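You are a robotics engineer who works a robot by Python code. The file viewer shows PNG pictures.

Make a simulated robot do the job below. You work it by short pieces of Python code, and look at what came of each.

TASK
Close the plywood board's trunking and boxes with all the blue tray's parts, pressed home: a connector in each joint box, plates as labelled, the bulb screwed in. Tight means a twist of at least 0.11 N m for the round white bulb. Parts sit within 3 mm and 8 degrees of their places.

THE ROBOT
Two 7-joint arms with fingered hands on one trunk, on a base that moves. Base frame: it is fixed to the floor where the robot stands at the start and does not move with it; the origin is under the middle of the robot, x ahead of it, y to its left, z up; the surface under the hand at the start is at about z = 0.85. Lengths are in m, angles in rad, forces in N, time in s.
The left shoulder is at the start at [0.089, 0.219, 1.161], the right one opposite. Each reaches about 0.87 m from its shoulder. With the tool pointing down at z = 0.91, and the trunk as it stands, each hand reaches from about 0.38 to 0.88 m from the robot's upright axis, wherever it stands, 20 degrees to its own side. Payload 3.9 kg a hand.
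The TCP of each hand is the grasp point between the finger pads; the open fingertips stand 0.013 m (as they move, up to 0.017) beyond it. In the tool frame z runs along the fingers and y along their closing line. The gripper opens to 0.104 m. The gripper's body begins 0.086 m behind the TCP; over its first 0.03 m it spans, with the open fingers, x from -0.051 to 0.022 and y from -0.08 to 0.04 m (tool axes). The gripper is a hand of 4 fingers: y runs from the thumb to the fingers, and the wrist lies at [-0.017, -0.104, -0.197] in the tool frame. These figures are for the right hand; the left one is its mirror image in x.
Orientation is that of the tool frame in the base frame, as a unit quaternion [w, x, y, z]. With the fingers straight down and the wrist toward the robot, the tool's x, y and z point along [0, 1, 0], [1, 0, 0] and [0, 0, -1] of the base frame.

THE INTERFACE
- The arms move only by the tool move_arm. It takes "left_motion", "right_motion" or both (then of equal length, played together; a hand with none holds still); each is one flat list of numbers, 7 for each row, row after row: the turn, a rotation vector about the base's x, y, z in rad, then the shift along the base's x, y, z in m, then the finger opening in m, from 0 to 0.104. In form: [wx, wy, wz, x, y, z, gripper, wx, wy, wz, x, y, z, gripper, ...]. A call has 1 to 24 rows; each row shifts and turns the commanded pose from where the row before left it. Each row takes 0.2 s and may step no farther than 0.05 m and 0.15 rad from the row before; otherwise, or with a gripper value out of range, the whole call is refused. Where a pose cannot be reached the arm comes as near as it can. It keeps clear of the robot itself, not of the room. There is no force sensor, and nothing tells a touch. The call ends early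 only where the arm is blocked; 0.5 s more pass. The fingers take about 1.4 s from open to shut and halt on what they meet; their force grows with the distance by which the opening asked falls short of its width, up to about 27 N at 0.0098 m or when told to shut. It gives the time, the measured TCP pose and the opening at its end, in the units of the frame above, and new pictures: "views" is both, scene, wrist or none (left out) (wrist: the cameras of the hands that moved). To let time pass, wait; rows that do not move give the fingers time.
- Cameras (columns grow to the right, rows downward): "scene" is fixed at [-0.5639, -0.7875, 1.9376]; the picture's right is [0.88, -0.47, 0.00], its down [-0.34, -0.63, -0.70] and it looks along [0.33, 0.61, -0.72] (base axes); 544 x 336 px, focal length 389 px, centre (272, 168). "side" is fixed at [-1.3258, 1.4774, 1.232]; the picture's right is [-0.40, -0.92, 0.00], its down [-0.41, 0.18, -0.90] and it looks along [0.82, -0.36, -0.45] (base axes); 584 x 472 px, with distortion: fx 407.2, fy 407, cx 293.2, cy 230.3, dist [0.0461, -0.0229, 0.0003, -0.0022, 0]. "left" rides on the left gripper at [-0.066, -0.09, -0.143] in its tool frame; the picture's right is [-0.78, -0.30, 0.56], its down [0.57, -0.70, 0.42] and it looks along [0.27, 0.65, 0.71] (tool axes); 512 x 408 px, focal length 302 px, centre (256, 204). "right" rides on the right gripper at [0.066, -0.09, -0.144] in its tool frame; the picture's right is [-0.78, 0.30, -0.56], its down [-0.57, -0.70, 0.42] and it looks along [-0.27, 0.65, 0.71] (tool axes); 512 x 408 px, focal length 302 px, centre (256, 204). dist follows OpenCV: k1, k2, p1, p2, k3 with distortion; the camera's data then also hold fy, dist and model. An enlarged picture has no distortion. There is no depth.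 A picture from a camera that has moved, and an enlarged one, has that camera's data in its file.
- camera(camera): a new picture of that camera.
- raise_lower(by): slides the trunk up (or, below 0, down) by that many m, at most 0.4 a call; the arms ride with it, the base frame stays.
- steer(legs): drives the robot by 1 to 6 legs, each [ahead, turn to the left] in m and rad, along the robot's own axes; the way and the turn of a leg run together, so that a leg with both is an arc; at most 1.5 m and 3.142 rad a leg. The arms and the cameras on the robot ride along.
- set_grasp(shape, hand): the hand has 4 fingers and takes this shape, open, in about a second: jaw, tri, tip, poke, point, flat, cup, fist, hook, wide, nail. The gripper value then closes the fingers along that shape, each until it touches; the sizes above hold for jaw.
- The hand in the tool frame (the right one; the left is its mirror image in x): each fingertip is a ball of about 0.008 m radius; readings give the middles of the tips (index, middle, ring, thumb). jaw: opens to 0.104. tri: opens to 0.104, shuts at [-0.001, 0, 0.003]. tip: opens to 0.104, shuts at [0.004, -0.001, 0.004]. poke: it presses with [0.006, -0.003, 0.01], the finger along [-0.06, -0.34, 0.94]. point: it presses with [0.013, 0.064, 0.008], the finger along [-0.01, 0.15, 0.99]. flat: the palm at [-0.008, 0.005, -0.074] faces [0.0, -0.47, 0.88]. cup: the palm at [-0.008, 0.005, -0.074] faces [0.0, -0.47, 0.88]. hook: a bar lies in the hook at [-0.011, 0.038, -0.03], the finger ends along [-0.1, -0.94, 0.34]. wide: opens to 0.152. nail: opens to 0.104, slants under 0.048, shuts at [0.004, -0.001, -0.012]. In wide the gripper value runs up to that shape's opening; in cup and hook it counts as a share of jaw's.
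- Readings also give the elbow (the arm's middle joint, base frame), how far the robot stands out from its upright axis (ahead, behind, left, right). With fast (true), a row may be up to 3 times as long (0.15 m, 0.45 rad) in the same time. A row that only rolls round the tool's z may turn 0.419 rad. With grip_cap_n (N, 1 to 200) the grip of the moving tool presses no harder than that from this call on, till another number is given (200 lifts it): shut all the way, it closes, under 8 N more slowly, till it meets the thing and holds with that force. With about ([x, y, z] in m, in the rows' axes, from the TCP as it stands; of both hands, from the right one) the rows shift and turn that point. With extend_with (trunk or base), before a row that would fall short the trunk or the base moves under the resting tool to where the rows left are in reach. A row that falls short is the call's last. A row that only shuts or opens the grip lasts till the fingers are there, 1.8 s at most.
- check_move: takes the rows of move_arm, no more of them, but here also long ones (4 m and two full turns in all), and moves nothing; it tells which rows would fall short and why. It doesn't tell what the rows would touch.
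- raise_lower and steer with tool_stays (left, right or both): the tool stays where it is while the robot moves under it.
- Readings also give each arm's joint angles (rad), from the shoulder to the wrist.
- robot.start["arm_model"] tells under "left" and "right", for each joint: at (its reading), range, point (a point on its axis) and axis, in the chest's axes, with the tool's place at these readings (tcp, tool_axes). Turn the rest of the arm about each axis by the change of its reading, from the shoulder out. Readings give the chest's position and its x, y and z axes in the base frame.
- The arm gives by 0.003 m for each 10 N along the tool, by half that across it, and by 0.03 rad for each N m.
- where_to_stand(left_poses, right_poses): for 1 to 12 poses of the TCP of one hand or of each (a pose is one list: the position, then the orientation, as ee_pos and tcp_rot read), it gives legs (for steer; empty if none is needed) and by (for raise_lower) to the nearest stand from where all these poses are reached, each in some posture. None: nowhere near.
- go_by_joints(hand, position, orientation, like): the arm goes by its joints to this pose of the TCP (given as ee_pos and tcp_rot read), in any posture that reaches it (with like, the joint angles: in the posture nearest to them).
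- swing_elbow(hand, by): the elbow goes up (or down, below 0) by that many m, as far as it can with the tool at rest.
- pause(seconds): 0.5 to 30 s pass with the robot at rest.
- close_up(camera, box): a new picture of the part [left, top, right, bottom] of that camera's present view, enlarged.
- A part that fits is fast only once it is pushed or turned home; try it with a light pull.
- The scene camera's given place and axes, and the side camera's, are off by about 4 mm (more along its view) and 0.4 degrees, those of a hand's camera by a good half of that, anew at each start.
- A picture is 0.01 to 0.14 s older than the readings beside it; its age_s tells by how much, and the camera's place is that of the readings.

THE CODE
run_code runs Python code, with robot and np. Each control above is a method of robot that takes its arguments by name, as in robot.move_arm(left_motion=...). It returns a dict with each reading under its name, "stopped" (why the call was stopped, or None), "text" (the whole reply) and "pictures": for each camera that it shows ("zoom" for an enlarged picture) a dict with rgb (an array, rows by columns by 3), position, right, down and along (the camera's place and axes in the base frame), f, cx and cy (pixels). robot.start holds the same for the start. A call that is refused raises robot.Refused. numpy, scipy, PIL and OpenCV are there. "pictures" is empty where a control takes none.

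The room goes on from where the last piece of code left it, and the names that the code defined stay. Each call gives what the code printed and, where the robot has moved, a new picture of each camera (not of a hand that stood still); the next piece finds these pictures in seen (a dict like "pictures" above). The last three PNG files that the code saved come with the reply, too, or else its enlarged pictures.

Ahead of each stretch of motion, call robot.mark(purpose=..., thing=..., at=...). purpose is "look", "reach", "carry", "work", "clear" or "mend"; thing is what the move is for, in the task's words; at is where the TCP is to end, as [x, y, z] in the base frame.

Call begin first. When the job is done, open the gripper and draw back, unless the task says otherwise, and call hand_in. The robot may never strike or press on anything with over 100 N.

Request:
begin()

```text
The code runs in /workdir/runs/start0.
time: 0.0
left_ee_pos: [0.5725, 0.1123, 1.1721]
left_tcp_rot: [0.0, 0.707, 0.707, 0.0]
left_finger_gap: 0.1037
left_shape: jaw
left_fingertips: [[-0.0123, 0.0596, 0.0029], [0.011, 0.06, 0.0042], [0.0349, 0.0593, -0.0003], [-0.0001, -0.0605, 0.0012]]
left_joint angles: [1.243, 0.862, -0.555, 1.983, 1.049, -1.908, 1.052]
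left_elbow: [0.3368, 0.3697, 1.1445]
right_ee_pos: [0.5054, -0.3351, 1.1617]
right_tcp_rot: [0.001, 0.706, 0.708, 0.001]
right_finger_gap: 0.1036
right_shape: jaw
right_fingertips: [[0.0117, 0.0588, 0.0027], [-0.0107, 0.06, 0.0041], [-0.0347, 0.0589, 0.0003], [-0.0002, -0.0597, 0.0017]]
right_joint angles: [0.243, 2.037, 0.077, 1.766, -1.227, 1.157, -2.836]
right_elbow: [0.0927, -0.4783, 1.2866]
trunk travel left (down, up): [-0.6, 0.34]
robot x, y, heading: [-0.0003, 0.0027, -0.005]
stands out: [0.649, 0.235, 0.447, 0.552]
chest position: [0.0002, -0.0009, 1.1462]
chest axes: [[1.0, 0.0, -0.0002], [0.0, 1.0, 0.0001], [0.0002, -0.0001, 1.0]]
at 0 s; pictures: scene, right, left, side
```

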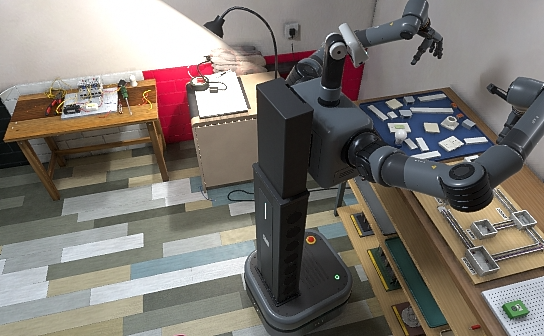

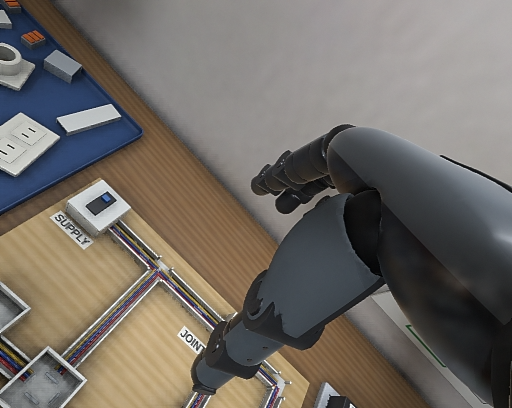

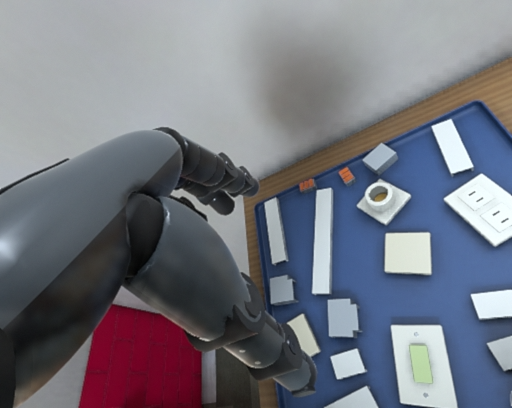

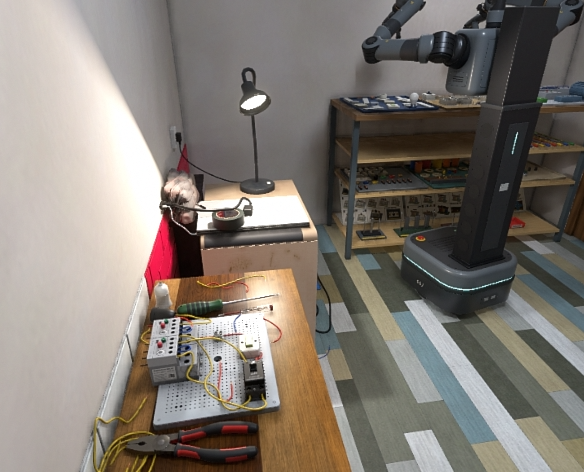

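```python
import json, os
print(robot.start.keys())
print(robot.start['arm_model'])
for k,v in robot.start['pictures'].items():
    print(k, {a:b for a,b in v.items() if a!='rgb'})
from PIL import Image
def save(p,name):
    Image.fromarray(p['rgb'] if isinstance(p,dict) else p).save(name)
r=robot.close_up(camera='scene',box=[350,75,510,175]); save(r['pictures']['zoom'],'a.png'); print(r['text'], r['pictures']['zoom']['rgb'].shape)
r=robot.close_up(camera='scene',box=[410,170,544,300]); save(r['pictures']['zoom'],'b.png'); print({a:b for a,b in r['pictures']['zoom'].items() if a!='rgb'})
print(os.getcwd(), os.listdir('.'))
```

```text
dict_keys(['stopped', 'text', 'time', 'left_ee_pos', 'left_tcp_rot', 'left_finger_gap', 'left_shape', 'left_fingertips', 'left_joint angles', 'left_elbow', 'right_ee_pos', 'right_tcp_rot', 'right_finger_gap', 'right_shape', 'right_fingertips', 'right_joint angles', 'right_elbow', 'trunk travel left (down, up)', 'robot x, y, heading', 'stands out', 'chest position', 'chest axes', 'pictures', 'arm_model'])
{'left': {'at': [1.24233, 0.86272, -0.55554, 1.98322, 1.04807, -1.90747, 1.05313], 'range': [[-1.15192, 2.96706], [-0.40143, 2.56563], [-2.56563, 2.56563], [0.03491, 2.51327], [-2.86234, 2.86234], [-2.00713, 2.00713], [-3.00197, 3.00197]], 'point': [[0.0698, 0.1536, 0.0001], [0.0892, 0.219, 0.0134], [0.1587, 0.2702, 0.0044], [0.3368, 0.3708, 0.0], [0.3841, 0.2898, 0.0632], [0.4672, 0.1302, 0.2217], [0.5003, 0.1302, 0.1778]], 'axis': [[0.0001, -0.9554, -0.2954], [0.3225, -0.2796, 0.9043], [-0.8006, -0.5903, 0.1029], [0.259, -0.4958, -0.8289], [-0.1742, 0.8202, -0.545], [-0.6939, -0.4949, -0.523], [-0.6019, 0.0001, 0.7986]], 'slides': [False, False, False, False, False, False, False], 'tcp': [0.5717, 0.1134, 0.0251], 'tool_axes': [[0.0, 1.0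, -0.0001], [1.0, 0.0, 0.0001], [0.0001, -0.0001, -1.0]]}, 'right': {'at': [0.24312, 2.03697, 0.07714, 1.7661, -1.22766, 1.15715, -2.83581], 'range': [[-1.15192, 2.96706], [-0.40143, 2.56563], [-2.56563, 2.56563], [0.03491, 2.51327], [-2.86234, 2.86234], [-2.00713, 2.00713], [-3.00197, 3.00197]], 'point': [[0.0698, -0.1535, 0.0001], [0.0747, -0.2228, 0.0007], [0.0713, -0.3004, 0.0393], [0.0915, -0.4784, 0.1382], [0.1982, -0.4737, 0.1751], [0.401, -0.351, 0.2113], [0.4341, -0.3509, 0.1674]], 'axis': [[-0.0001, -0.9553, 0.2956], [-0.9706, -0.0711, -0.2301], [-0.0399, -0.8947, 0.4449], [-0.3117, 0.4342, 0.8452], [0.939, 0.2766, 0.2042], [-0.2415, 0.9534, -0.1808], [0.6015, 0.0008, -0.7989]], 'slides': [False, False, False, False, False, False, False], 'tcp': [0.5054, -0.334, 0.0148], 'tool_axes': [[-0.001, 1.0, 0.0003], [1.0, 0.001, -0.0004], [-0.0004, 0.0003, -1.0]]}}
scene {'position': array([-0.5639, -0.7875,  1.9376]), 'right': array([ 0.8832, -0.469 ,  0.    ]), 'down': array([-0.3369, -0.6343, -0.6959]), 'along': array([ 0.3264,  0.6146, -0.7182]), 'f': 389.3, 'cx': 272.0, 'cy': 168.0, 'age_s': 0.118}
right {'position': array([ 0.4167, -0.2678,  1.3042]), 'right': array([ 0.2984, -0.7749,  0.5574]), 'down': array([-0.7013, -0.5741, -0.4226]), 'along': array([ 0.6474, -0.2648, -0.7147]), 'f': 302.2, 'cx': 256.0, 'cy': 204.0, 'age_s': 0.025}
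left {'position': array([0.4825, 0.0466, 1.3139]), 'right': array([-0.2967, -0.7765, -0.5559]), 'down': array([-0.7014,  0.5722, -0.425 ]), 'along': array([ 0.6481,  0.2638, -0.7144]), 'f': 302.2, 'cx': 256.0, 'cy': 204.0, 'age_s': 0.043}
side {'position': array([-1.3258,  1.4774,  1.232 ]), 'right': array([-0.397 , -0.9178,  0.    ]), 'down': array([-0.4084,  0.1766, -0.8956]), 'along': array([ 0.822 , -0.3555, -0.445 ]), 'f': 407.2, 'cx': 293.2, 'cy': 230.3, 'fy': 407.0, 'dist': array([ 0.0461, -0.0229,  0.0003, -0.0022,  0.    ]), 'model': 'radial', 'age_s': 0.08}
3.36 times; it has an f, cx and cy of its own (336, 544, 3)
{'position': array([-0.5639, -0.7875,  1.9376]), 'right': array([ 0.8832, -0.469 ,  0.    ]), 'down': array([-0.3369, -0.6343, -0.6959]), 'along': array([ 0.3264,  0.6146, -0.7182]), 'f': 1006.2, 'cx': -159.0, 'cy': -5.2, 'age_s': 0.118}
/workdir/runs/start0 ['now.json', '.link', '.new', 'a.png', '.mark', '.shown', 'printed.txt', 'pics', 'b.png']
at 0 s; pictures: a.png, b.png
```

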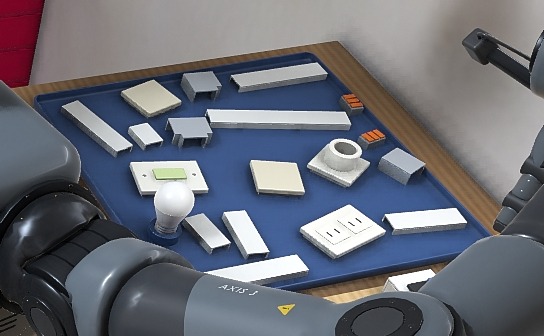

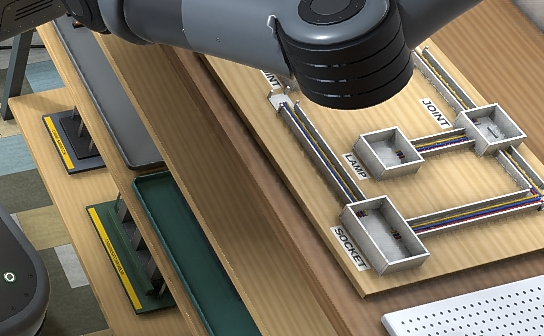

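```python
def zoom(cam,box,name=None):
    r=robot.close_up(camera=cam,box=box); p=r['pictures']['zoom']
    if name: save(p,name)
    return p
z1=zoom('left',[240,90,512,307],'a.png')
z2=zoom('left',[260,208,512,408],'b.png')
z3=zoom('right',[0,160,312,408],'c.png')
print(z1['rgb'].shape, os.listdir('pics'))
```

```text
(408, 512, 3) ['001_scene.png', '001_right.png', '004_zoom.png', '000_scene.png', '003_zoom.json', '005_zoom.png', '000_left.json', '001_right.json', '000_left.png', '002_zoom.json', '000_scene.json', '001_side.png', '001_side.json', '000_right.png', '001_left.png', '001_left.json', '006_zoom.json', '006_zoom.png', '004_zoom.json', '000_side.json', '003_zoom.png', '002_zoom.png', '005_zoom.json', '001_scene.json', '000_right.json', '000_side.png']
at 0 s; pictures: a.png, b.png, c.png
```

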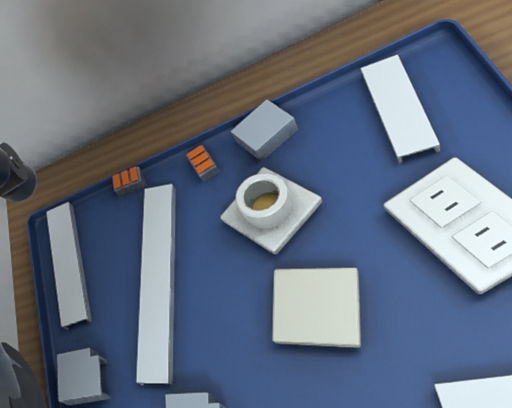

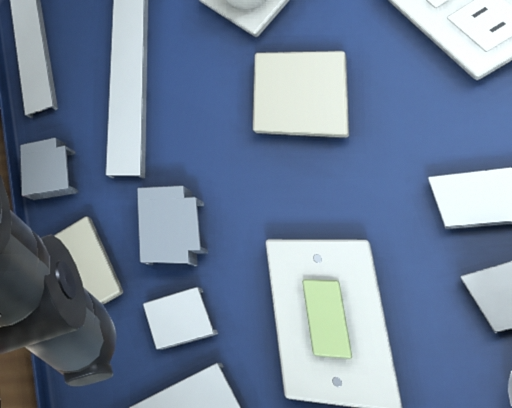

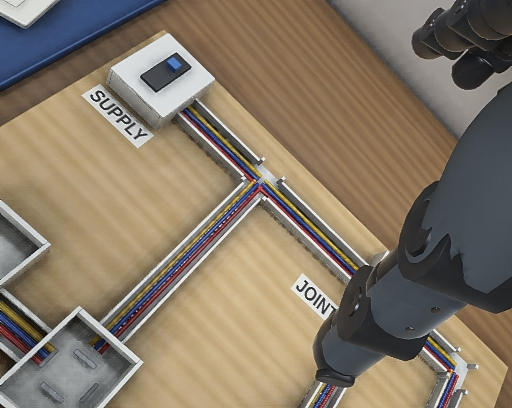

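```python
z4=zoom('side',[330,70,500,150],'a.png')
z5=zoom('right',[0,0,200,220],'b.png')
z6=zoom('scene',[440,200,544,290],'c.png')
print(open('now.json').read()[:1500])
```

```text
{"scene": "pics/001_scene", "right": "pics/001_right", "left": "pics/001_left", "side": "pics/001_side"}
at 0 s; pictures: a.png, b.png, c.png
```

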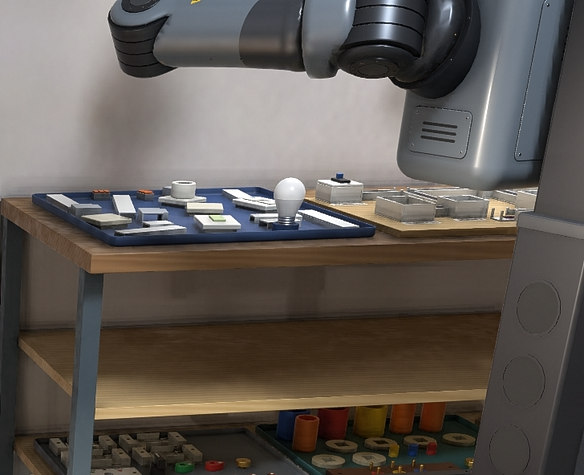

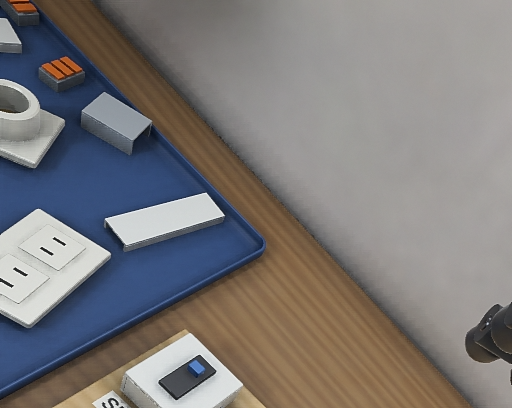

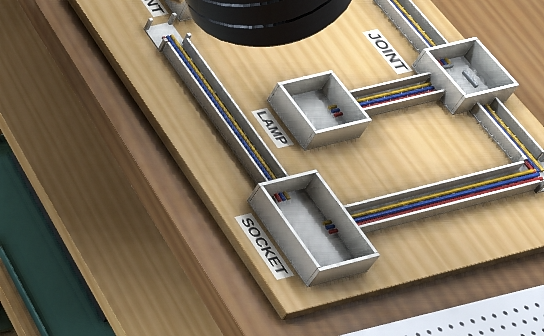

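```python
import cv2
from scipy.spatial.transform import Rotation as Rot
def proj(p,X):
    X=np.asarray(X,float); d=X-p['position']
    z=d@p['along']; x=d@p['right']/z; y=d@p['down']/z
    if 'dist' in p and p.get('dist') is not None:
        k1,k2,p1,p2,k3=p['dist']; r2=x*x+y*y
        s=1+k1*r2+k2*r2*r2
        x,y=x*s+2*p1*x*y+p2*(r2+2*x*x), y*s+p1*(r2+2*y*y)+2*p2*x*y
    return np.stack([p['cx']+p['f']*x,p['cy']+p.get('fy',p['f'])*y],-1)
def ray(p,u,v):
    d=p['along']+p['right']*(u-p['cx'])/p['f']+p['down']*(v-p['cy'])/p['f']
    return d/np.linalg.norm(d)
def hit(p,u,v,z):
    d=ray(p,u,v); return p['position']+d*(z-p['position'][2])/d[2]
def tri(obs):
    A=np.zeros((3,3));b=np.zeros(3)
    for p,u,v in obs:
        d=ray(p,u,v);M=np.eye(3)-np.outer(d,d);A+=M;b+=M@p['position']
    X=np.linalg.solve(A,b)
    return X,[np.round(proj(p,X)-[u,v],1) for p,u,v in obs]
def ortho(ps,x0,x1,y0,y1,z,res=0.0005,grid=0.02,name=None):
    # picture: up = +x, right = -y
    if isinstance(ps,dict): ps=[ps]
    H=int(round((x1-x0)/res));W=int(round((y1-y0)/res))
    xs=x1-(np.arange(H)+.5)*res; ys=y1-(np.arange(W)+.5)*res
    X=np.stack([np.repeat(xs[:,None],W,1),np.repeat(ys[None],H,0),np.full((H,W),z)],-1)
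    out=np.zeros((H,W,3),np.uint8)
    for p in ps:
        uv=proj(p,X).astype(np.float32)-0.5
        im=cv2.remap(p['rgb'],uv[...,0],uv[...,1],cv2.INTER_CUBIC)
        h,w=p['rgb'].shape[:2]
        m=(uv[...,0]>=0)&(uv[...,0]<=w-1)&(uv[...,1]>=0)&(uv[...,1]<=h-1)&((X-p['position'])@p['along']>0)
        out[m]=im[m]
    if grid:
        o=out.copy()
        for x in np.arange(np.ceil(x0/grid-1e-6)*grid,x1,grid):
            r=int(round((x1-x)/res-.5)); cv2.line(o,(0,r),(W,r),(0,255,0),1); 
        for y in np.arange(np.ceil(y0/grid-1e-6)*grid,y1,grid):
            c=int(round((y1-y)/res-.5)); cv2.line(o,(c,0),(c,H),(0,255,0),1); 
        out=cv2.addWeighted(out,0.8,o,0.2,0)
        for x in np.arange(np.ceil(x0/grid-1e-6)*grid,x1,grid):
            r=int(round((x1-x)/res-.5)); cv2.putText(out,'%.0f'%(x*1000),(0,r-2),0,0.35,(255,255,0),1)
        for y in np.arange(np.ceil(y0/grid-1e-6)*grid,y1,grid):
            c=int(round((y1-y)/res-.5)); cv2.putText(out,'%.0f'%(y*1000),(c+1,10),0,0.35,(255,255,0),1)
    if name: save(out,name)
    return out
def tiles(cam,box,nx,ny):
    l,t,r,b=box; out=[]
    w=(r-l)/nx;h=(b-t)/ny
    for i in range(nx):
        for j in range(ny):
            out.append(zoom(cam,[int(max(l,l+i*w-2)),int(max(t,t+j*h-2)),int(min(r,l+(i+1)*w+2)),int(min(b,t+(j+1)*h+2))]))
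    return out
S0=tiles('scene',[350,80,544,300],2,4)
L0=tiles('left',[240,90,512,408],2,3)
R0=tiles('right',[0,0,330,408],2,3)
ortho(S0,0.3,0.9,-0.55,0.5,0.865,res=0.001,grid=0.05,name='a.png')
ortho(L0,0.3,0.9,-0.1,0.5,0.865,res=0.0007,grid=0.05,name='b.png')
ortho(R0,0.3,0.9,-0.55,0.3,0.865,res=0.0008,grid=0.05,name='c.png');
```

```text
at 0 s; pictures: a.png, b.png, c.png
```

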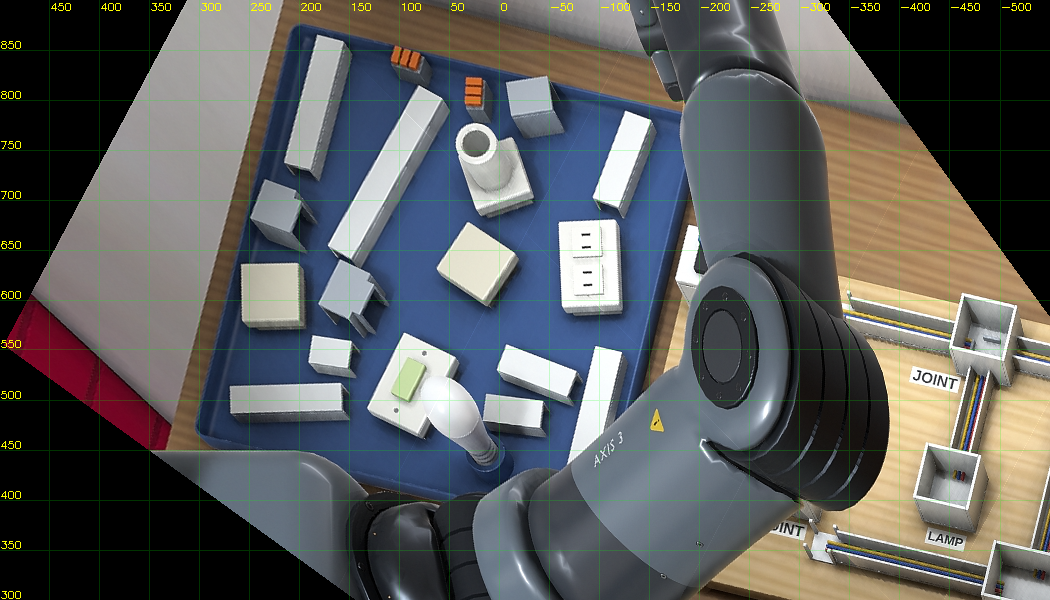

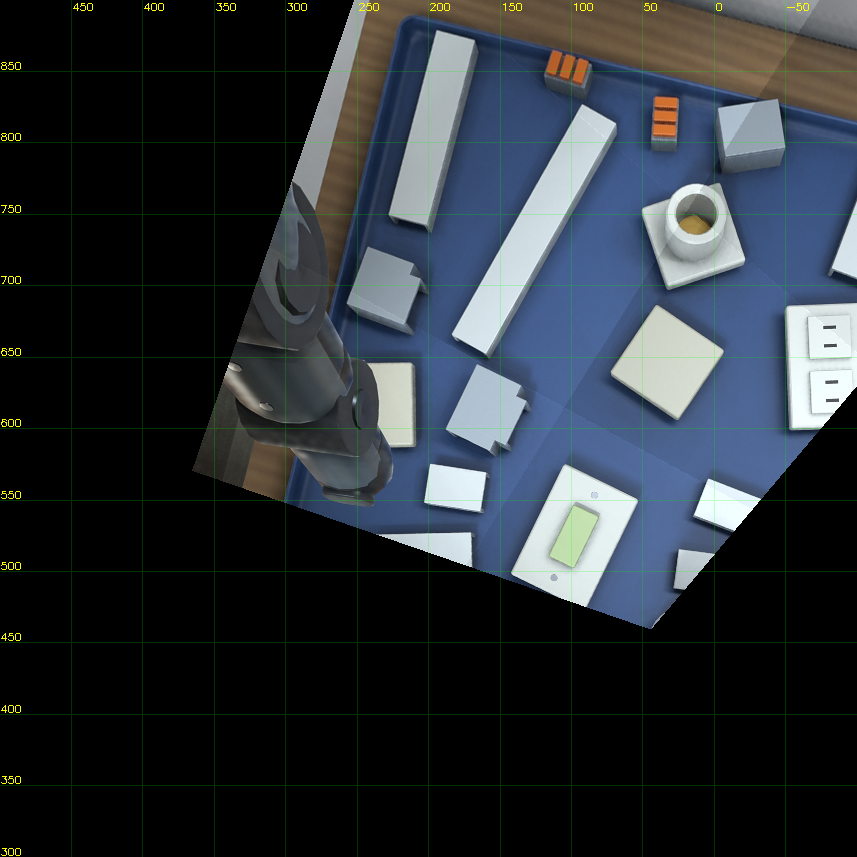

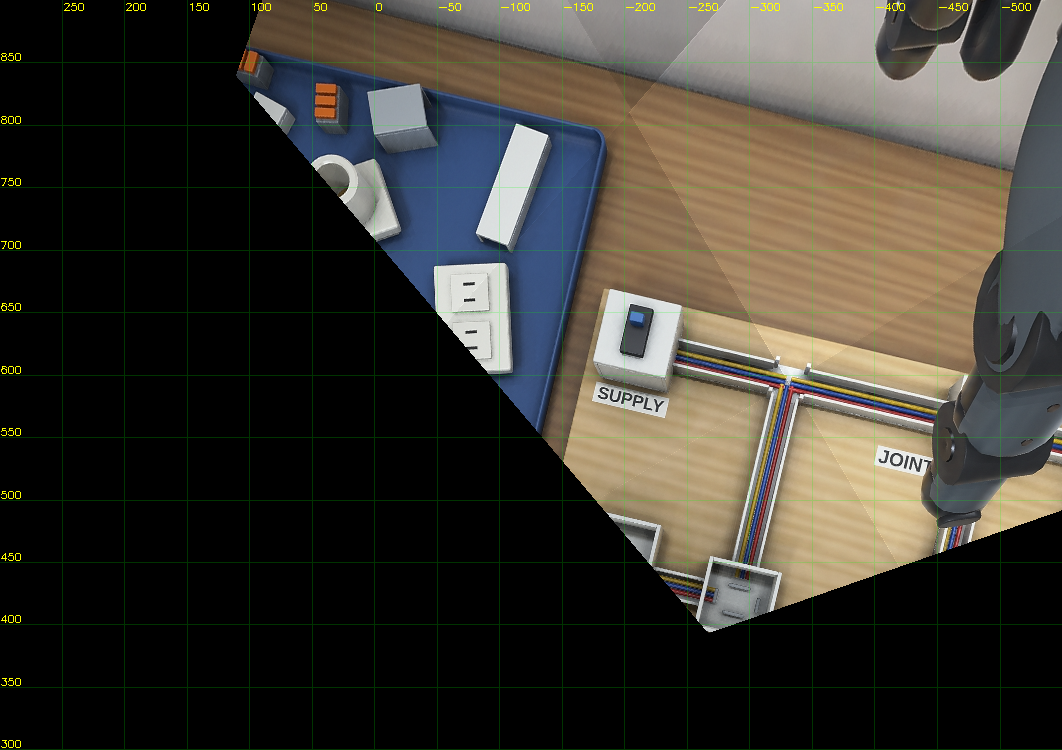

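```python
import time
def zat(cam,X,half,p=None):
    p=p or robot.camera(camera=cam)['pictures'][cam]
    u,v=proj(p,X); H,W=p['rgb'].shape[:2]
    hw=half; hh=half*H/W
    l=int(np.clip(u-hw,0,W-2*hw)); t=int(np.clip(v-hh,0,H-2*hh))
    return zoom(cam,[l,t,int(l+2*hw),int(t+2*hh)])
def mosaic(ims,n,name=None):
    ims=[i['rgb'] if isinstance(i,dict) else i for i in ims]
    h=max(i.shape[0] for i in ims);w=max(i.shape[1] for i in ims)
    m=(len(ims)+n-1)//n
    out=np.zeros((h*m,w*n,3),np.uint8)
    for k,i in enumerate(ims): out[(k//n)*h:(k//n)*h+i.shape[0],(k%n)*w:(k%n)*w+i.shape[1]]=i
    if name: save(out,name)
    return out
P0=robot.start['pictures']
mosaic([zat('scene',X,22,P0['scene']) for X in [(0.66,0.19,0.865),(0.53,0.07,0.87),(0.77,0.0,0.865),(0.62,-0.05,0.865)]],2,'a.png')
mosaic([zat('side',X,24,P0['side']) for X in [(0.66,0.19,0.865),(0.5,0.07,0.87),(0.77,0.0,0.865),(0.45,-0.2,0.865)]],2,'b.png')
mosaic([zat('left',X,42,P0['left']) for X in [(0.7,0.21,0.865),(0.6,0.17,0.865),(0.82,0.06,0.865),(0.76,0.0,0.865)]],2,'c.png');
```

```text
at 0 s; pictures: a.png, b.png, c.png
```

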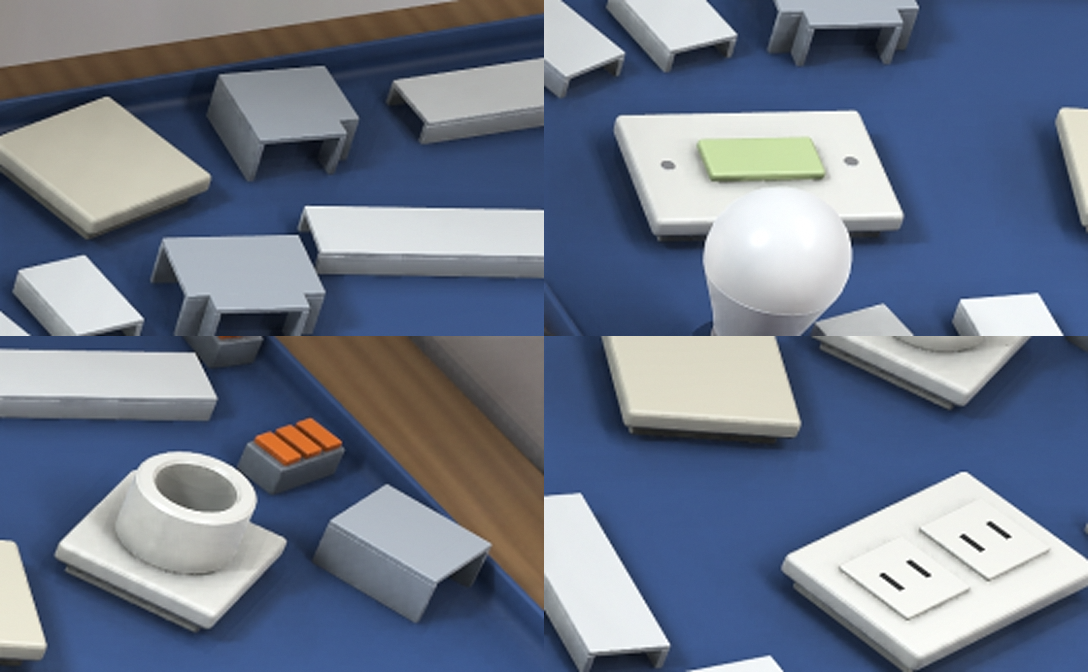

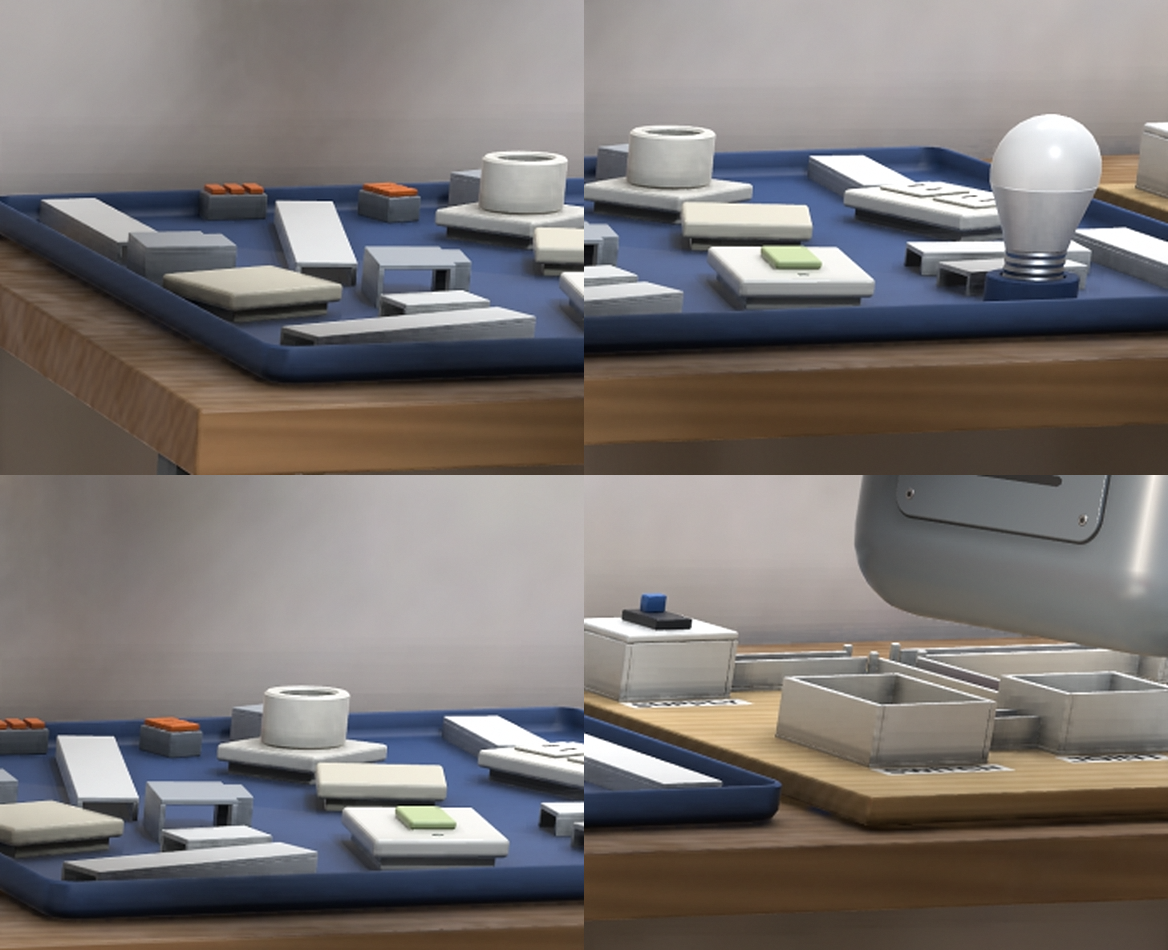

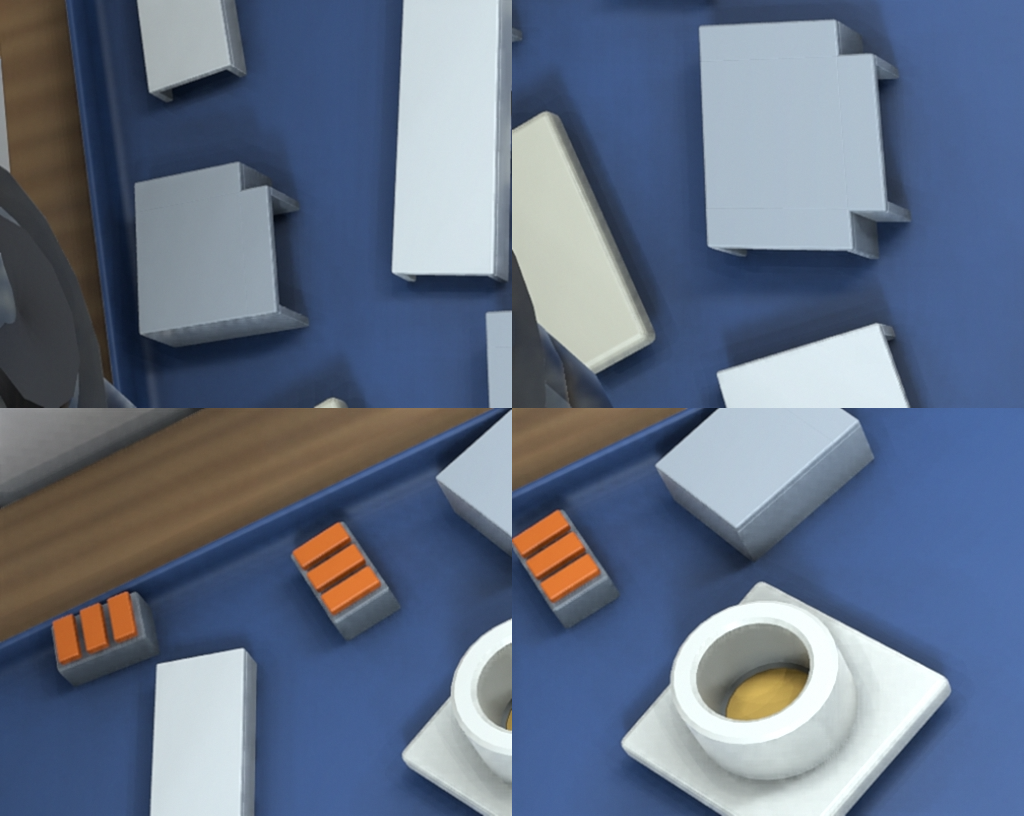

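```python
from scipy.optimize import least_squares
AM=robot.start['arm_model']
def rodr(a,t):
    K=np.array([[0,-a[2],a[1]],[a[2],0,-a[0]],[-a[1],a[0],0]]); return np.eye(3)+np.sin(t)*K+(1-np.cos(t))*K@K
_AM={h:dict(at=np.array(m['at']),pt=np.array(m['point']),ax=np.array(m['axis'])/np.linalg.norm(m['axis'],axis=1)[:,None],tcp=np.array(m['tcp']),R=np.array(m['tool_axes']).T,rng=np.array(m['range'])) for h,m in AM.items()}
def fk(h,q,full=False):
    m=_AM[h];R=np.eye(3);t=np.zeros(3);pts=[];axs=[]
    for i in range(7):
        pts.append(R@m['pt'][i]+t);axs.append(R@m['ax'][i])
        Ri=rodr(m['ax'][i],q[i]-m['at'][i]); t=t+R@(m['pt'][i]-Ri@m['pt'][i]); R=R@Ri
    if full: return R@m['tcp']+t,R@m['R'],np.array(pts),np.array(axs)
    return R@m['tcp']+t,R@m['R']
def ik(h,p,R,q0,chest,it=60):
    m=_AM[h];q=np.array(q0,float);p=np.array(p)-chest
    lo,hi=m['rng'][:,0]+.03,m['rng'][:,1]-.03
    for _ in range(it):
        pp,RR,pts,axs=fk(h,q,True)
        e=np.r_[p-pp,0.3*Rot.from_matrix(R@RR.T).as_rotvec()]
        if np.linalg.norm(e)<2e-4: break
        J=np.r_[np.cross(axs,pp-pts).T,0.3*axs.T]
        dq=J.T@np.linalg.solve(J@J.T+1e-4*np.eye(6),e)
        fr=~(((q<=lo+1e-6)&(dq<0))|((q>=hi-1e-6)&(dq>0)))
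        if not fr.all():
            J=J*fr; dq=J.T@np.linalg.solve(J@J.T+1e-4*np.eye(6),e)
        dq*=min(1,0.3/np.abs(dq).max())
        q=np.clip(q+dq,lo,hi)
    return q,np.linalg.norm(e)
Rdown=np.array([[0,1,0],[1,0,0],[0,0,-1.]]).T
def Ryaw(deg): return Rot.from_euler('z',deg,degrees=True).as_matrix()@Rdown
def quat(R):
    x,y,z,w=Rot.from_matrix(R).as_quat(); return [w,x,y,z]
def qmat(q): return Rot.from_quat([q[1],q[2],q[3],q[0]]).as_matrix()
rng=np.random.default_rng(0)
def reach(h,p,yaw,cz,n=6):
    m=_AM[h]
    for k in range(n):
        q0=m['at'] if k==0 else rng.uniform(m['rng'][:,0],m['rng'][:,1])
        q,e=ik(h,p,Ryaw(yaw),q0,np.array([0,0,cz]))
        if e<1e-3: return True
    return False
pts={'A':(.81,.195),'con1':(.84,.1),'cap':(.8,-.02),'D':(.5,.21),'elb':(.7,.23),'bulb':(.44,.01),'sw':(.45,-.19),'J1':(.42,-.29),'end':(.35,-.32),'T':(.59,-.33),'J2':(.56,-.48),'cor':(.53,-.6),'sock':(.31,-.53)}
t=time.time()
yaws=list(range(-150,151,30))
print(yaws)
for h in ['right','left']:
  for k,p in pts.items():
    print(h,k.ljust(5),''.join('X' if reach(h,(*p,0.87),y,1.146,3) else '.' for y in yaws))
print(time.time()-t)
```

```text
[-150, -120, -90, -60, -30, 0, 30, 60, 90, 120, 150]
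right A     ...........
right con1  ...........
right cap   .....X.....
right D     ....XXXXXX.
right elb   ...........
right bulb  ..X.XXXXXX.
right sw    XXX.XXXX.XX
right J1    .XXXXXXXX.X
right end   XXXX.XXX.XX
right T     XXX.XXXXX.X
right J2    X..XXXXXXX.
right cor   .XXXX.XX...
right sock  XXXXXXXXX.X
left A     .....XX....
left con1  ...........
left cap   ...........
left D     XXXXXXXXXXX
left elb   ..XXXXXXX..
left bulb  XXXXXXXX.X.
left sw    XXXXXXXXX..
left J1    .XXXXXX....
left end   XXXXXX.....
left T     ...........
left J2    ...........
left cor   ...........
left sock  ...........
48.118419885635376
at 0 s; pictures: none, as the robot has not moved
```

```python
Sall=tiles('scene',[220,150,480,336],2,2)
ortho(Sall,-0.4,0.6,-0.5,0.5,0.17,res=0.0012,grid=0.1,name='a.png')
Sd=tiles('side',[320,180,584,330],2,2)
zz=zoom('side',[330,170,560,330],'b.png')
ortho(Sall+S0,0.1,0.7,-0.7,0.4,0.85,res=0.001,grid=0.05,name='c.png');
```

```text
at 0 s; pictures: a.png, b.png, c.png
```

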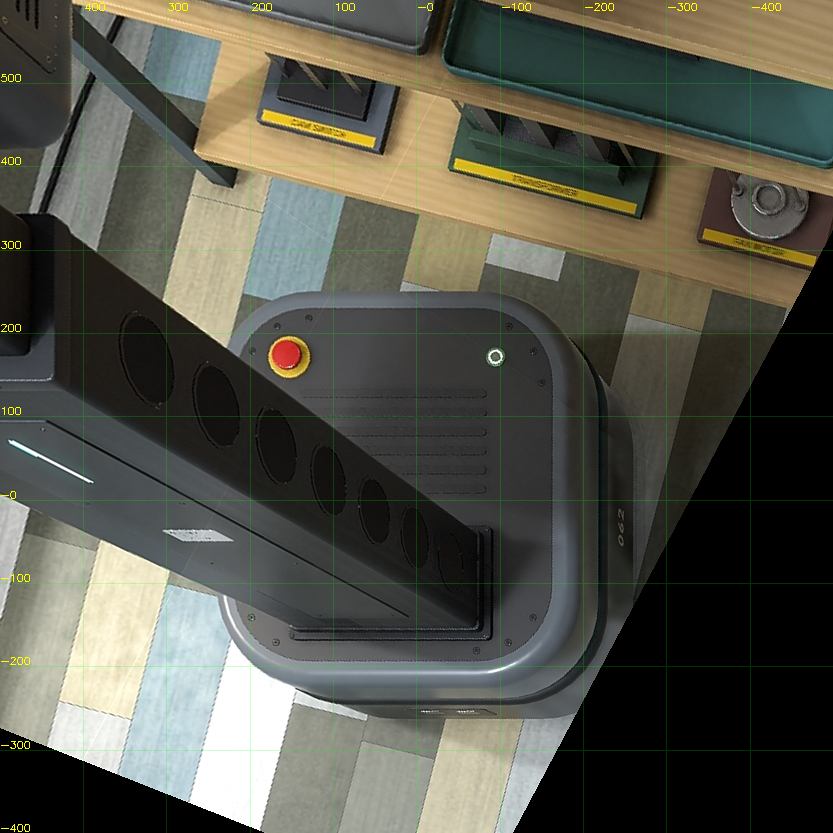

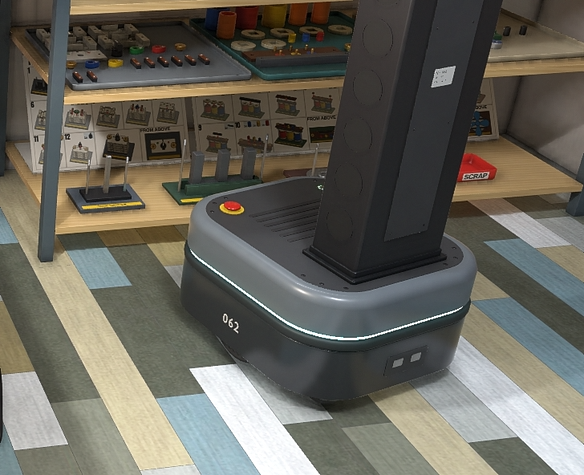

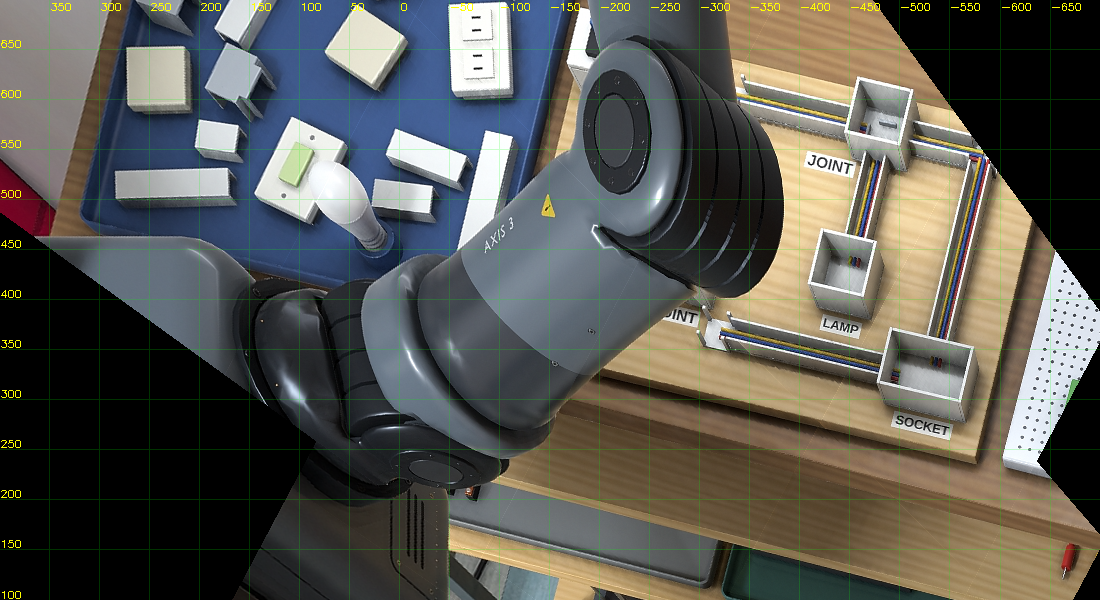

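```python
def bfk(h,q):
    m=_AM[h];N=len(q);R=np.tile(np.eye(3),(N,1,1));t=np.zeros((N,3));pts=np.zeros((N,7,3));axs=np.zeros((N,7,3))
    for i in range(7):
        pts[:,i]=R@m['pt'][i]+t;axs[:,i]=R@m['ax'][i]
        a=m['ax'][i];K=np.array([[0,-a[2],a[1]],[a[2],0,-a[0]],[-a[1],a[0],0]]);d=(q[:,i]-m['at'][i])[:,None,None]
        Ri=np.eye(3)+np.sin(d)*K+(1-np.cos(d))*(K@K)
        t=t+np.einsum('nij,nj->ni',R,m['pt'][i]-Ri@m['pt'][i]);R=R@Ri
    return R@m['tcp']+t,R@m['R'],pts,axs
def bik(h,p,R,q,it=60,mar=0.05):
    m=_AM[h];lo,hi=m['rng'][:,0]+mar,m['rng'][:,1]-mar;q=np.clip(q.copy(),lo,hi)
    for _ in range(it):
        pp,RR,pts,axs=bfk(h,q)
        e=np.c_[p-pp,0.3*Rot.from_matrix(R@RR.transpose(0,2,1)).as_rotvec()]
        J=np.concatenate([np.cross(axs,pp[:,None]-pts),0.3*axs],2).transpose(0,2,1)
        def sol(J): return (J.transpose(0,2,1)@np.linalg.solve(J@J.transpose(0,2,1)+2e-4*np.eye(6),e[...,None]))[...,0]
        dq=sol(J); fr=~(((q<=lo+1e-6)&(dq<0))|((q>=hi-1e-6)&(dq>0)))
        dq=sol(J*fr[:,None,:])
        dq*=np.minimum(1,0.3/(np.abs(dq).max(1)+1e-12))[:,None]
        q=np.clip(q+dq,lo,hi)
    return q,np.linalg.norm(e,axis=1),pts
# (pick xy, pick closing yaw mod 180, place xy, place closing yaw mod 180)
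jobs={'A':((.808,.196),75,(.51,-.31),77),'B':((.74,.127),60,(.435,-.56),77),'C':((.75,-.11),70,(.49,-.465),77),'D':((.508,.215),0,(.575,-.40),-13),
'E':((.557,.18),-7,(.43,-.24),-13),'F':((.537,-.03),-21,(.605,-.28),-13),'G':((.495,-.005),-5,(.54,-.54),-13),'H':((.49,-.09),78,(.335,-.40),-13),
'con1':((.84,.1),-17,(.42,-.29),-13),'con2':((.81,.033),90,(.555,-.48),-13),'cap':((.805,-.025),5,(.35,-.32),-13),'T':((.61,.16),65,(.59,-.33),-13),'elb':((.7,.23),-20,(.53,-.59),-13),
'lamp':((.735,.015),18,(.42,-.445),-13),'sock':((.645,-.078),90,(.31,-.53),-13),'sw':((.523,.098),64,(.45,-.195),77)}
names=list(jobs); Y=np.arange(-180,180,15)
def reachmap(h,base,head,cz,ptsxy,z=0.87):
    Rb=Rot.from_euler('z',head,degrees=True).as_matrix()
    P=[];RR=[];Q=[];K=4
    for xy in ptsxy:
        for y in Y:
            for k in range(K):
                P.append(Rb.T@(np.array([*xy,z])-[*base,cz]));RR.append(Rb.T@Ryaw(y));Q.append(_AM[h]['at'] if k==0 else rng.uniform(*_AM[h]['rng'].T))
    q,e,pts=bik(h,np.array(P),np.array(RR),np.array(Q),it=45)
    ok=(e<1e-3)&(pts[:,3,2]+cz>1.0)
    return ok.reshape(len(ptsxy),len(Y),K).any(2)
t=time.time()
print(' '*6+''.join(str(y).ljust(6) for y in Y[::6]))
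M={}
for head in [25,40,55]:
    M[head]=reachmap('right',(0,0),head,1.12,[jobs[n][0] for n in names]+[jobs[n][2] for n in names])
for i,n in enumerate(names+names):
    print(n.ljust(5),' | '.join(''.join('X' if a else '.' for a in M[hd][i]) for hd in M), jobs[n][1 if i<len(names) else 3])
print(time.time()-t)
```

```text
-180  -90   0     90    
A     ............XXXX........ | .........XXXXXXXXX...... | ........X..XXXXXXXXX.... 75
B     ........X.XXXXX.XXXX.... | ......X.X...XXXXXXX.X... | ....XXXX.XXXXXX.XXXXX.XX 60
C     ....XXX.X.XXXXXXXXXX.... | ..XX.XXXXXXXXXXXXXXXXX.. | XXXXXXXXXXXXXXXXXXXXXXX. 70
D     XXX.X..X....X..XX...XXX. | .XXX.X.........XXXXX.XX. | XXXXXXX.X..XXXXXXXXXX.XX 0
E     XXXXX..X..XXXXX.XXX.XXXX | XXXXXX.XXX.XXXXXX.X.XXXX | X.XX.XXXXXXXXXXXXXXXXXXX -7
F     .X.XX.X...XXXXXXXXXXXX.X | XXXXXXXXXXXXXXXXXXXXXXXX | XXXXXXXXXXXXX...XXXXX.X. -21
G     XXXXX.X..X.XXXXX..XXXXXX | XXXXXXXXXXXXXXXX.XXX.X.. | XXXXXXXXXXX.......XXXXXX -5
H     XXXX....XXXXXXX.XXXXX..X | XXXXXXXXXXX...X.XXXXXXX. | XXXXXXXXX.........X.XXXX 78
con1  ...........XXXXX........ | ........X.XXXXXXXX...... | .......XXXXXXXXXXXX..... -17
con2  ........XXXXXXXXXX...... | .......XXXXXX.X.XXX..... | .....XXXXXXXXXX.XXXX.... 90
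cap   .......XXX.XXX.XXX...... | ......XXXX.XXX.XXXX..... | ....XX.XXXXXXXXXXX.X.... 5
T     .....XX..XX.X.X..XXXXXXX | XXXXX...XX..XXXXXX...XXX | XXXXXXXXXXXXXXXXXXXXXXX. 65
elb   .........XXXXX..XXX..... | .......XXXXX..X.XXXX.... | ....XXXXXXX.XXXXXXXXXXXX -20
lamp  .....XXX..XXXXXXXXXXX... | ...XX.XXX.XXXXXXXXXXXX.. | XXX.XXXXXXXXXXXXXXXXXXX. 18
sock  XXXXXXX....XXXXXX.XXXXXX | X.XX.XXXXXXXXXXXXXXXXXXX | XXXXXXXXXXX.XX.XXXXXXXXX 90
sw    XXXX.X..X..X.X..X.X.X.XX | X.XXXX.X.X.XXXXXX.X.XX.X | XXXXXXXXXXXXXXXX.XX..XXX 64
A     XXXXXXXXXXX.XXXXXXXXXXXX | X..XXXXX...XX...XXXXXXXX | XXXXX.XXX.XXXXXXXXXXXXXX 77
B     XXXXXXXXXXXX.XXXXXXXXXXX | XXX.XXX.XXXXXXXXXXX..XXX | XXXXXXXXXX.XXXXXX..XXXXX 77
C     XXXXXXXXXXX.XXXXXXXXXXXX | XXXXXXXXXX..XXXXXXXXXXXX | XXXXXX.XXXXX.XXXXX.XXXXX 77
D     XXXXXXXXXXXXXXXXXXXXXXXX | XXXXXXXXXX.XXXXXXXXXXXXX | XXX.XXXX..XXXXXX.XX.XXXX -13
E     XXXXXXXXX........XXX.XXX | XXXXXXX......X..XXX.XXXX | X.XXX.......XX.X.XX.XXXX -13
F     .XXXXXXXXXXXX.XXXXXXXXXX | XXXXXXXXXXX.X.XXXXXXXXXX | XXXXXXXXXXX.XXXXX.XXXXXX -13
G     XXXXXXXXXXXXXXXXXXXXXXXX | XXXXXXXXXXXXXXXXXXX....X | XXXXXXXXXXXXXXXXX......X -13
H     XXXX......X....X..XXXXXX | .XX.X.X..X..XX.X.XXXXXXX | XXXX..XXXX.XXXXX...XXXXX -13
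con1  XXXXXXXX....XXXX.XXXXXXX | XXXX.......XX...XX.XXXXX | ..XX........XX.XX.XXXXXX -13
con2  .XXXXXXX.XXXXXXXXXXX.XXX | XX.XXXXXX.X.XXXXXXXXXXXX | XXXXXXXXXXXXXX.XXXXX.X.X -13
cap   XXXXX...........X.XXXXXX | XXX..............X.XX..X | X.XX.X....X.XXXXXXXXXXXX -13
T     XXXXXXXXXXXXX.XXXXXXXXXX | XXXXXXXXXXXX..XXXXXXXXXX | XXXXXXXXX.XXXXXX.XXXXXXX -13
elb   XXXXXXXXXXXXXXXXXX.....X | XXXXXXXXXXXXXX.XX....... | .XXXXXXXXXXXXX.......... -13
lamp  XXXXXXX.......XXXXXXXXXX | X.X.XXX..X..X.XXXXXXXXXX | XXXX.X.XXXXX.XXXXX..XXXX -13
sock  X.XXXXXX...XXXXXXXXXXXXX | X..XXX..X.X.XXXX.XXXXXXX | XXXXXXXX...XXX.XXXXXXXXX -13
sw    XXXXXXXXXX...X..XXXXXXXX | XXXXXXXX......X.XXX.XX.X | XXXX.XX......X..X...XXX. 77
10.249494791030884
at 0 s; pictures: none, as the robot has not moved
```

```python
def margin(h,q):
    r=_AM[h]['rng']; return np.minimum(q-r[:,0],r[:,1]-q).min(-1)
def best(h,base,head,cz,poses,K=16,branch=-1):
    Rb=Rot.from_euler('z',head,degrees=True).as_matrix()
    P=[];RR=[];Q=[]
    for p,R in poses:
        for k in range(K):
            P.append(Rb.T@(np.array(p)-[*base,cz]));RR.append(Rb.T@R)
            Q.append([rng.uniform(-.3,2.2),rng.uniform(0.6,2.3),rng.uniform(-1,1.2),rng.uniform(.8,2.2),rng.uniform(0,2.5)*(-branch),branch*rng.uniform(.6,1.8),rng.uniform(-2,2)])
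    q,e,pts=bik(h,np.array(P),np.array(RR),np.array(Q),it=50)
    sc=np.where((e<1e-3)&(pts[:,3,2]+cz>1.02)&(q[:,5]*branch>0),margin(h,q),0).reshape(len(poses),K)
    i=sc.argmax(1); q=q.reshape(len(poses),K,7)[np.arange(len(poses)),i]
    return sc.max(1),q
def yopts(a): 
    return [a-180 if a>60 else a, a if a>60 else a+180]
for head,cz in [(20,1.146),(30,1.146),(30,1.22),(40,1.146),(40,1.22),(40,1.28),(50,1.25)]:
    poses=[]
    for n in names:
        j=jobs[n]
        poses+= [((*j[0],.87),Ryaw(j[1])),((*j[2],.885),Ryaw(j[3])),((*j[0],.87),Ryaw(j[1]-180)),((*j[2],.885),Ryaw(j[3]-180))]
    sc,q=best('right',(0,0),head,cz,poses)
    sc=sc.reshape(-1,4)
    print(head,cz,' '.join('%s:%d%d/%d%d'%(n,*np.minimum(9,np.ceil(s*10))) for n,s in zip(names,sc)))
r=robot.check_move(right_motion=[0,0,0,-0.05,0,-0.25,0.05, 0,0,1.3,0,0,0,0.05, 0,0,-2.9,0,0,0,0.05]); print(r['text'])
```

```text
20 1.146 A:06/02 B:93/07 C:95/34 D:34/43 E:50/44 F:24/54 G:15/40 H:22/22 con1:00/04 con2:07/02 cap:90/02 T:84/03 elb:74/01 lamp:91/02 sock:91/23 sw:42/20
30 1.146 A:02/02 B:93/03 C:94/22 D:35/52 E:50/54 F:23/43 G:04/62 H:21/11 con1:80/03 con2:02/02 cap:90/01 T:73/23 elb:72/01 lamp:85/03 sock:87/22 sw:31/30
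30 1.22 A:05/01 B:94/06 C:94/45 D:45/53 E:60/45 F:34/74 G:24/62 H:34/23 con1:71/05 con2:04/01 cap:91/03 T:85/14 elb:86/00 lamp:94/02 sock:95/22 sw:42/31
40 1.146 A:84/01 B:92/04 C:92/34 D:46/52 E:40/32 F:03/64 G:03/51 H:14/11 con1:91/01 con2:81/32 cap:91/00 T:52/13 elb:44/00 lamp:70/01 sock:86/10 sw:20/20
40 1.22 A:43/02 B:92/05 C:93/45 D:46/62 E:41/44 F:24/74 G:11/61 H:22/13 con1:92/03 con2:55/01 cap:92/02 T:63/23 elb:76/00 lamp:82/01 sock:84/21 sw:32/30
40 1.28 A:05/03 B:94/06 C:94/43 D:66/52 E:52/63 F:35/64 G:38/70 H:33/21 con1:92/04 con2:06/02 cap:92/04 T:85/24 elb:67/00 lamp:94/02 sock:96/31 sw:43/41
50 1.25 A:83/03 B:93/05 C:93/65 D:45/52 E:41/74 F:24/74 G:27/60 H:35/21 con1:92/03 con2:76/62 cap:91/03 T:66/23 elb:77/00 lamp:88/01 sock:73/20 sw:42/30
right hand would fall short: row 2, 3 (row 2: joint 7 at its end (1 is at the shoulder); short by 0.001 m and 1.065 rad; another posture of the arm reaches the last pose; with extend_with the robot looks for a place from which the rows are in reach)
right fingertips at the last pose, as now bent (base frame): [[0.466, -0.394, 0.909], [0.443, -0.394, 0.908], [0.419, -0.392, 0.912], [0.457, -0.274, 0.911]]
at 0 s; pictures: scene, side
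```

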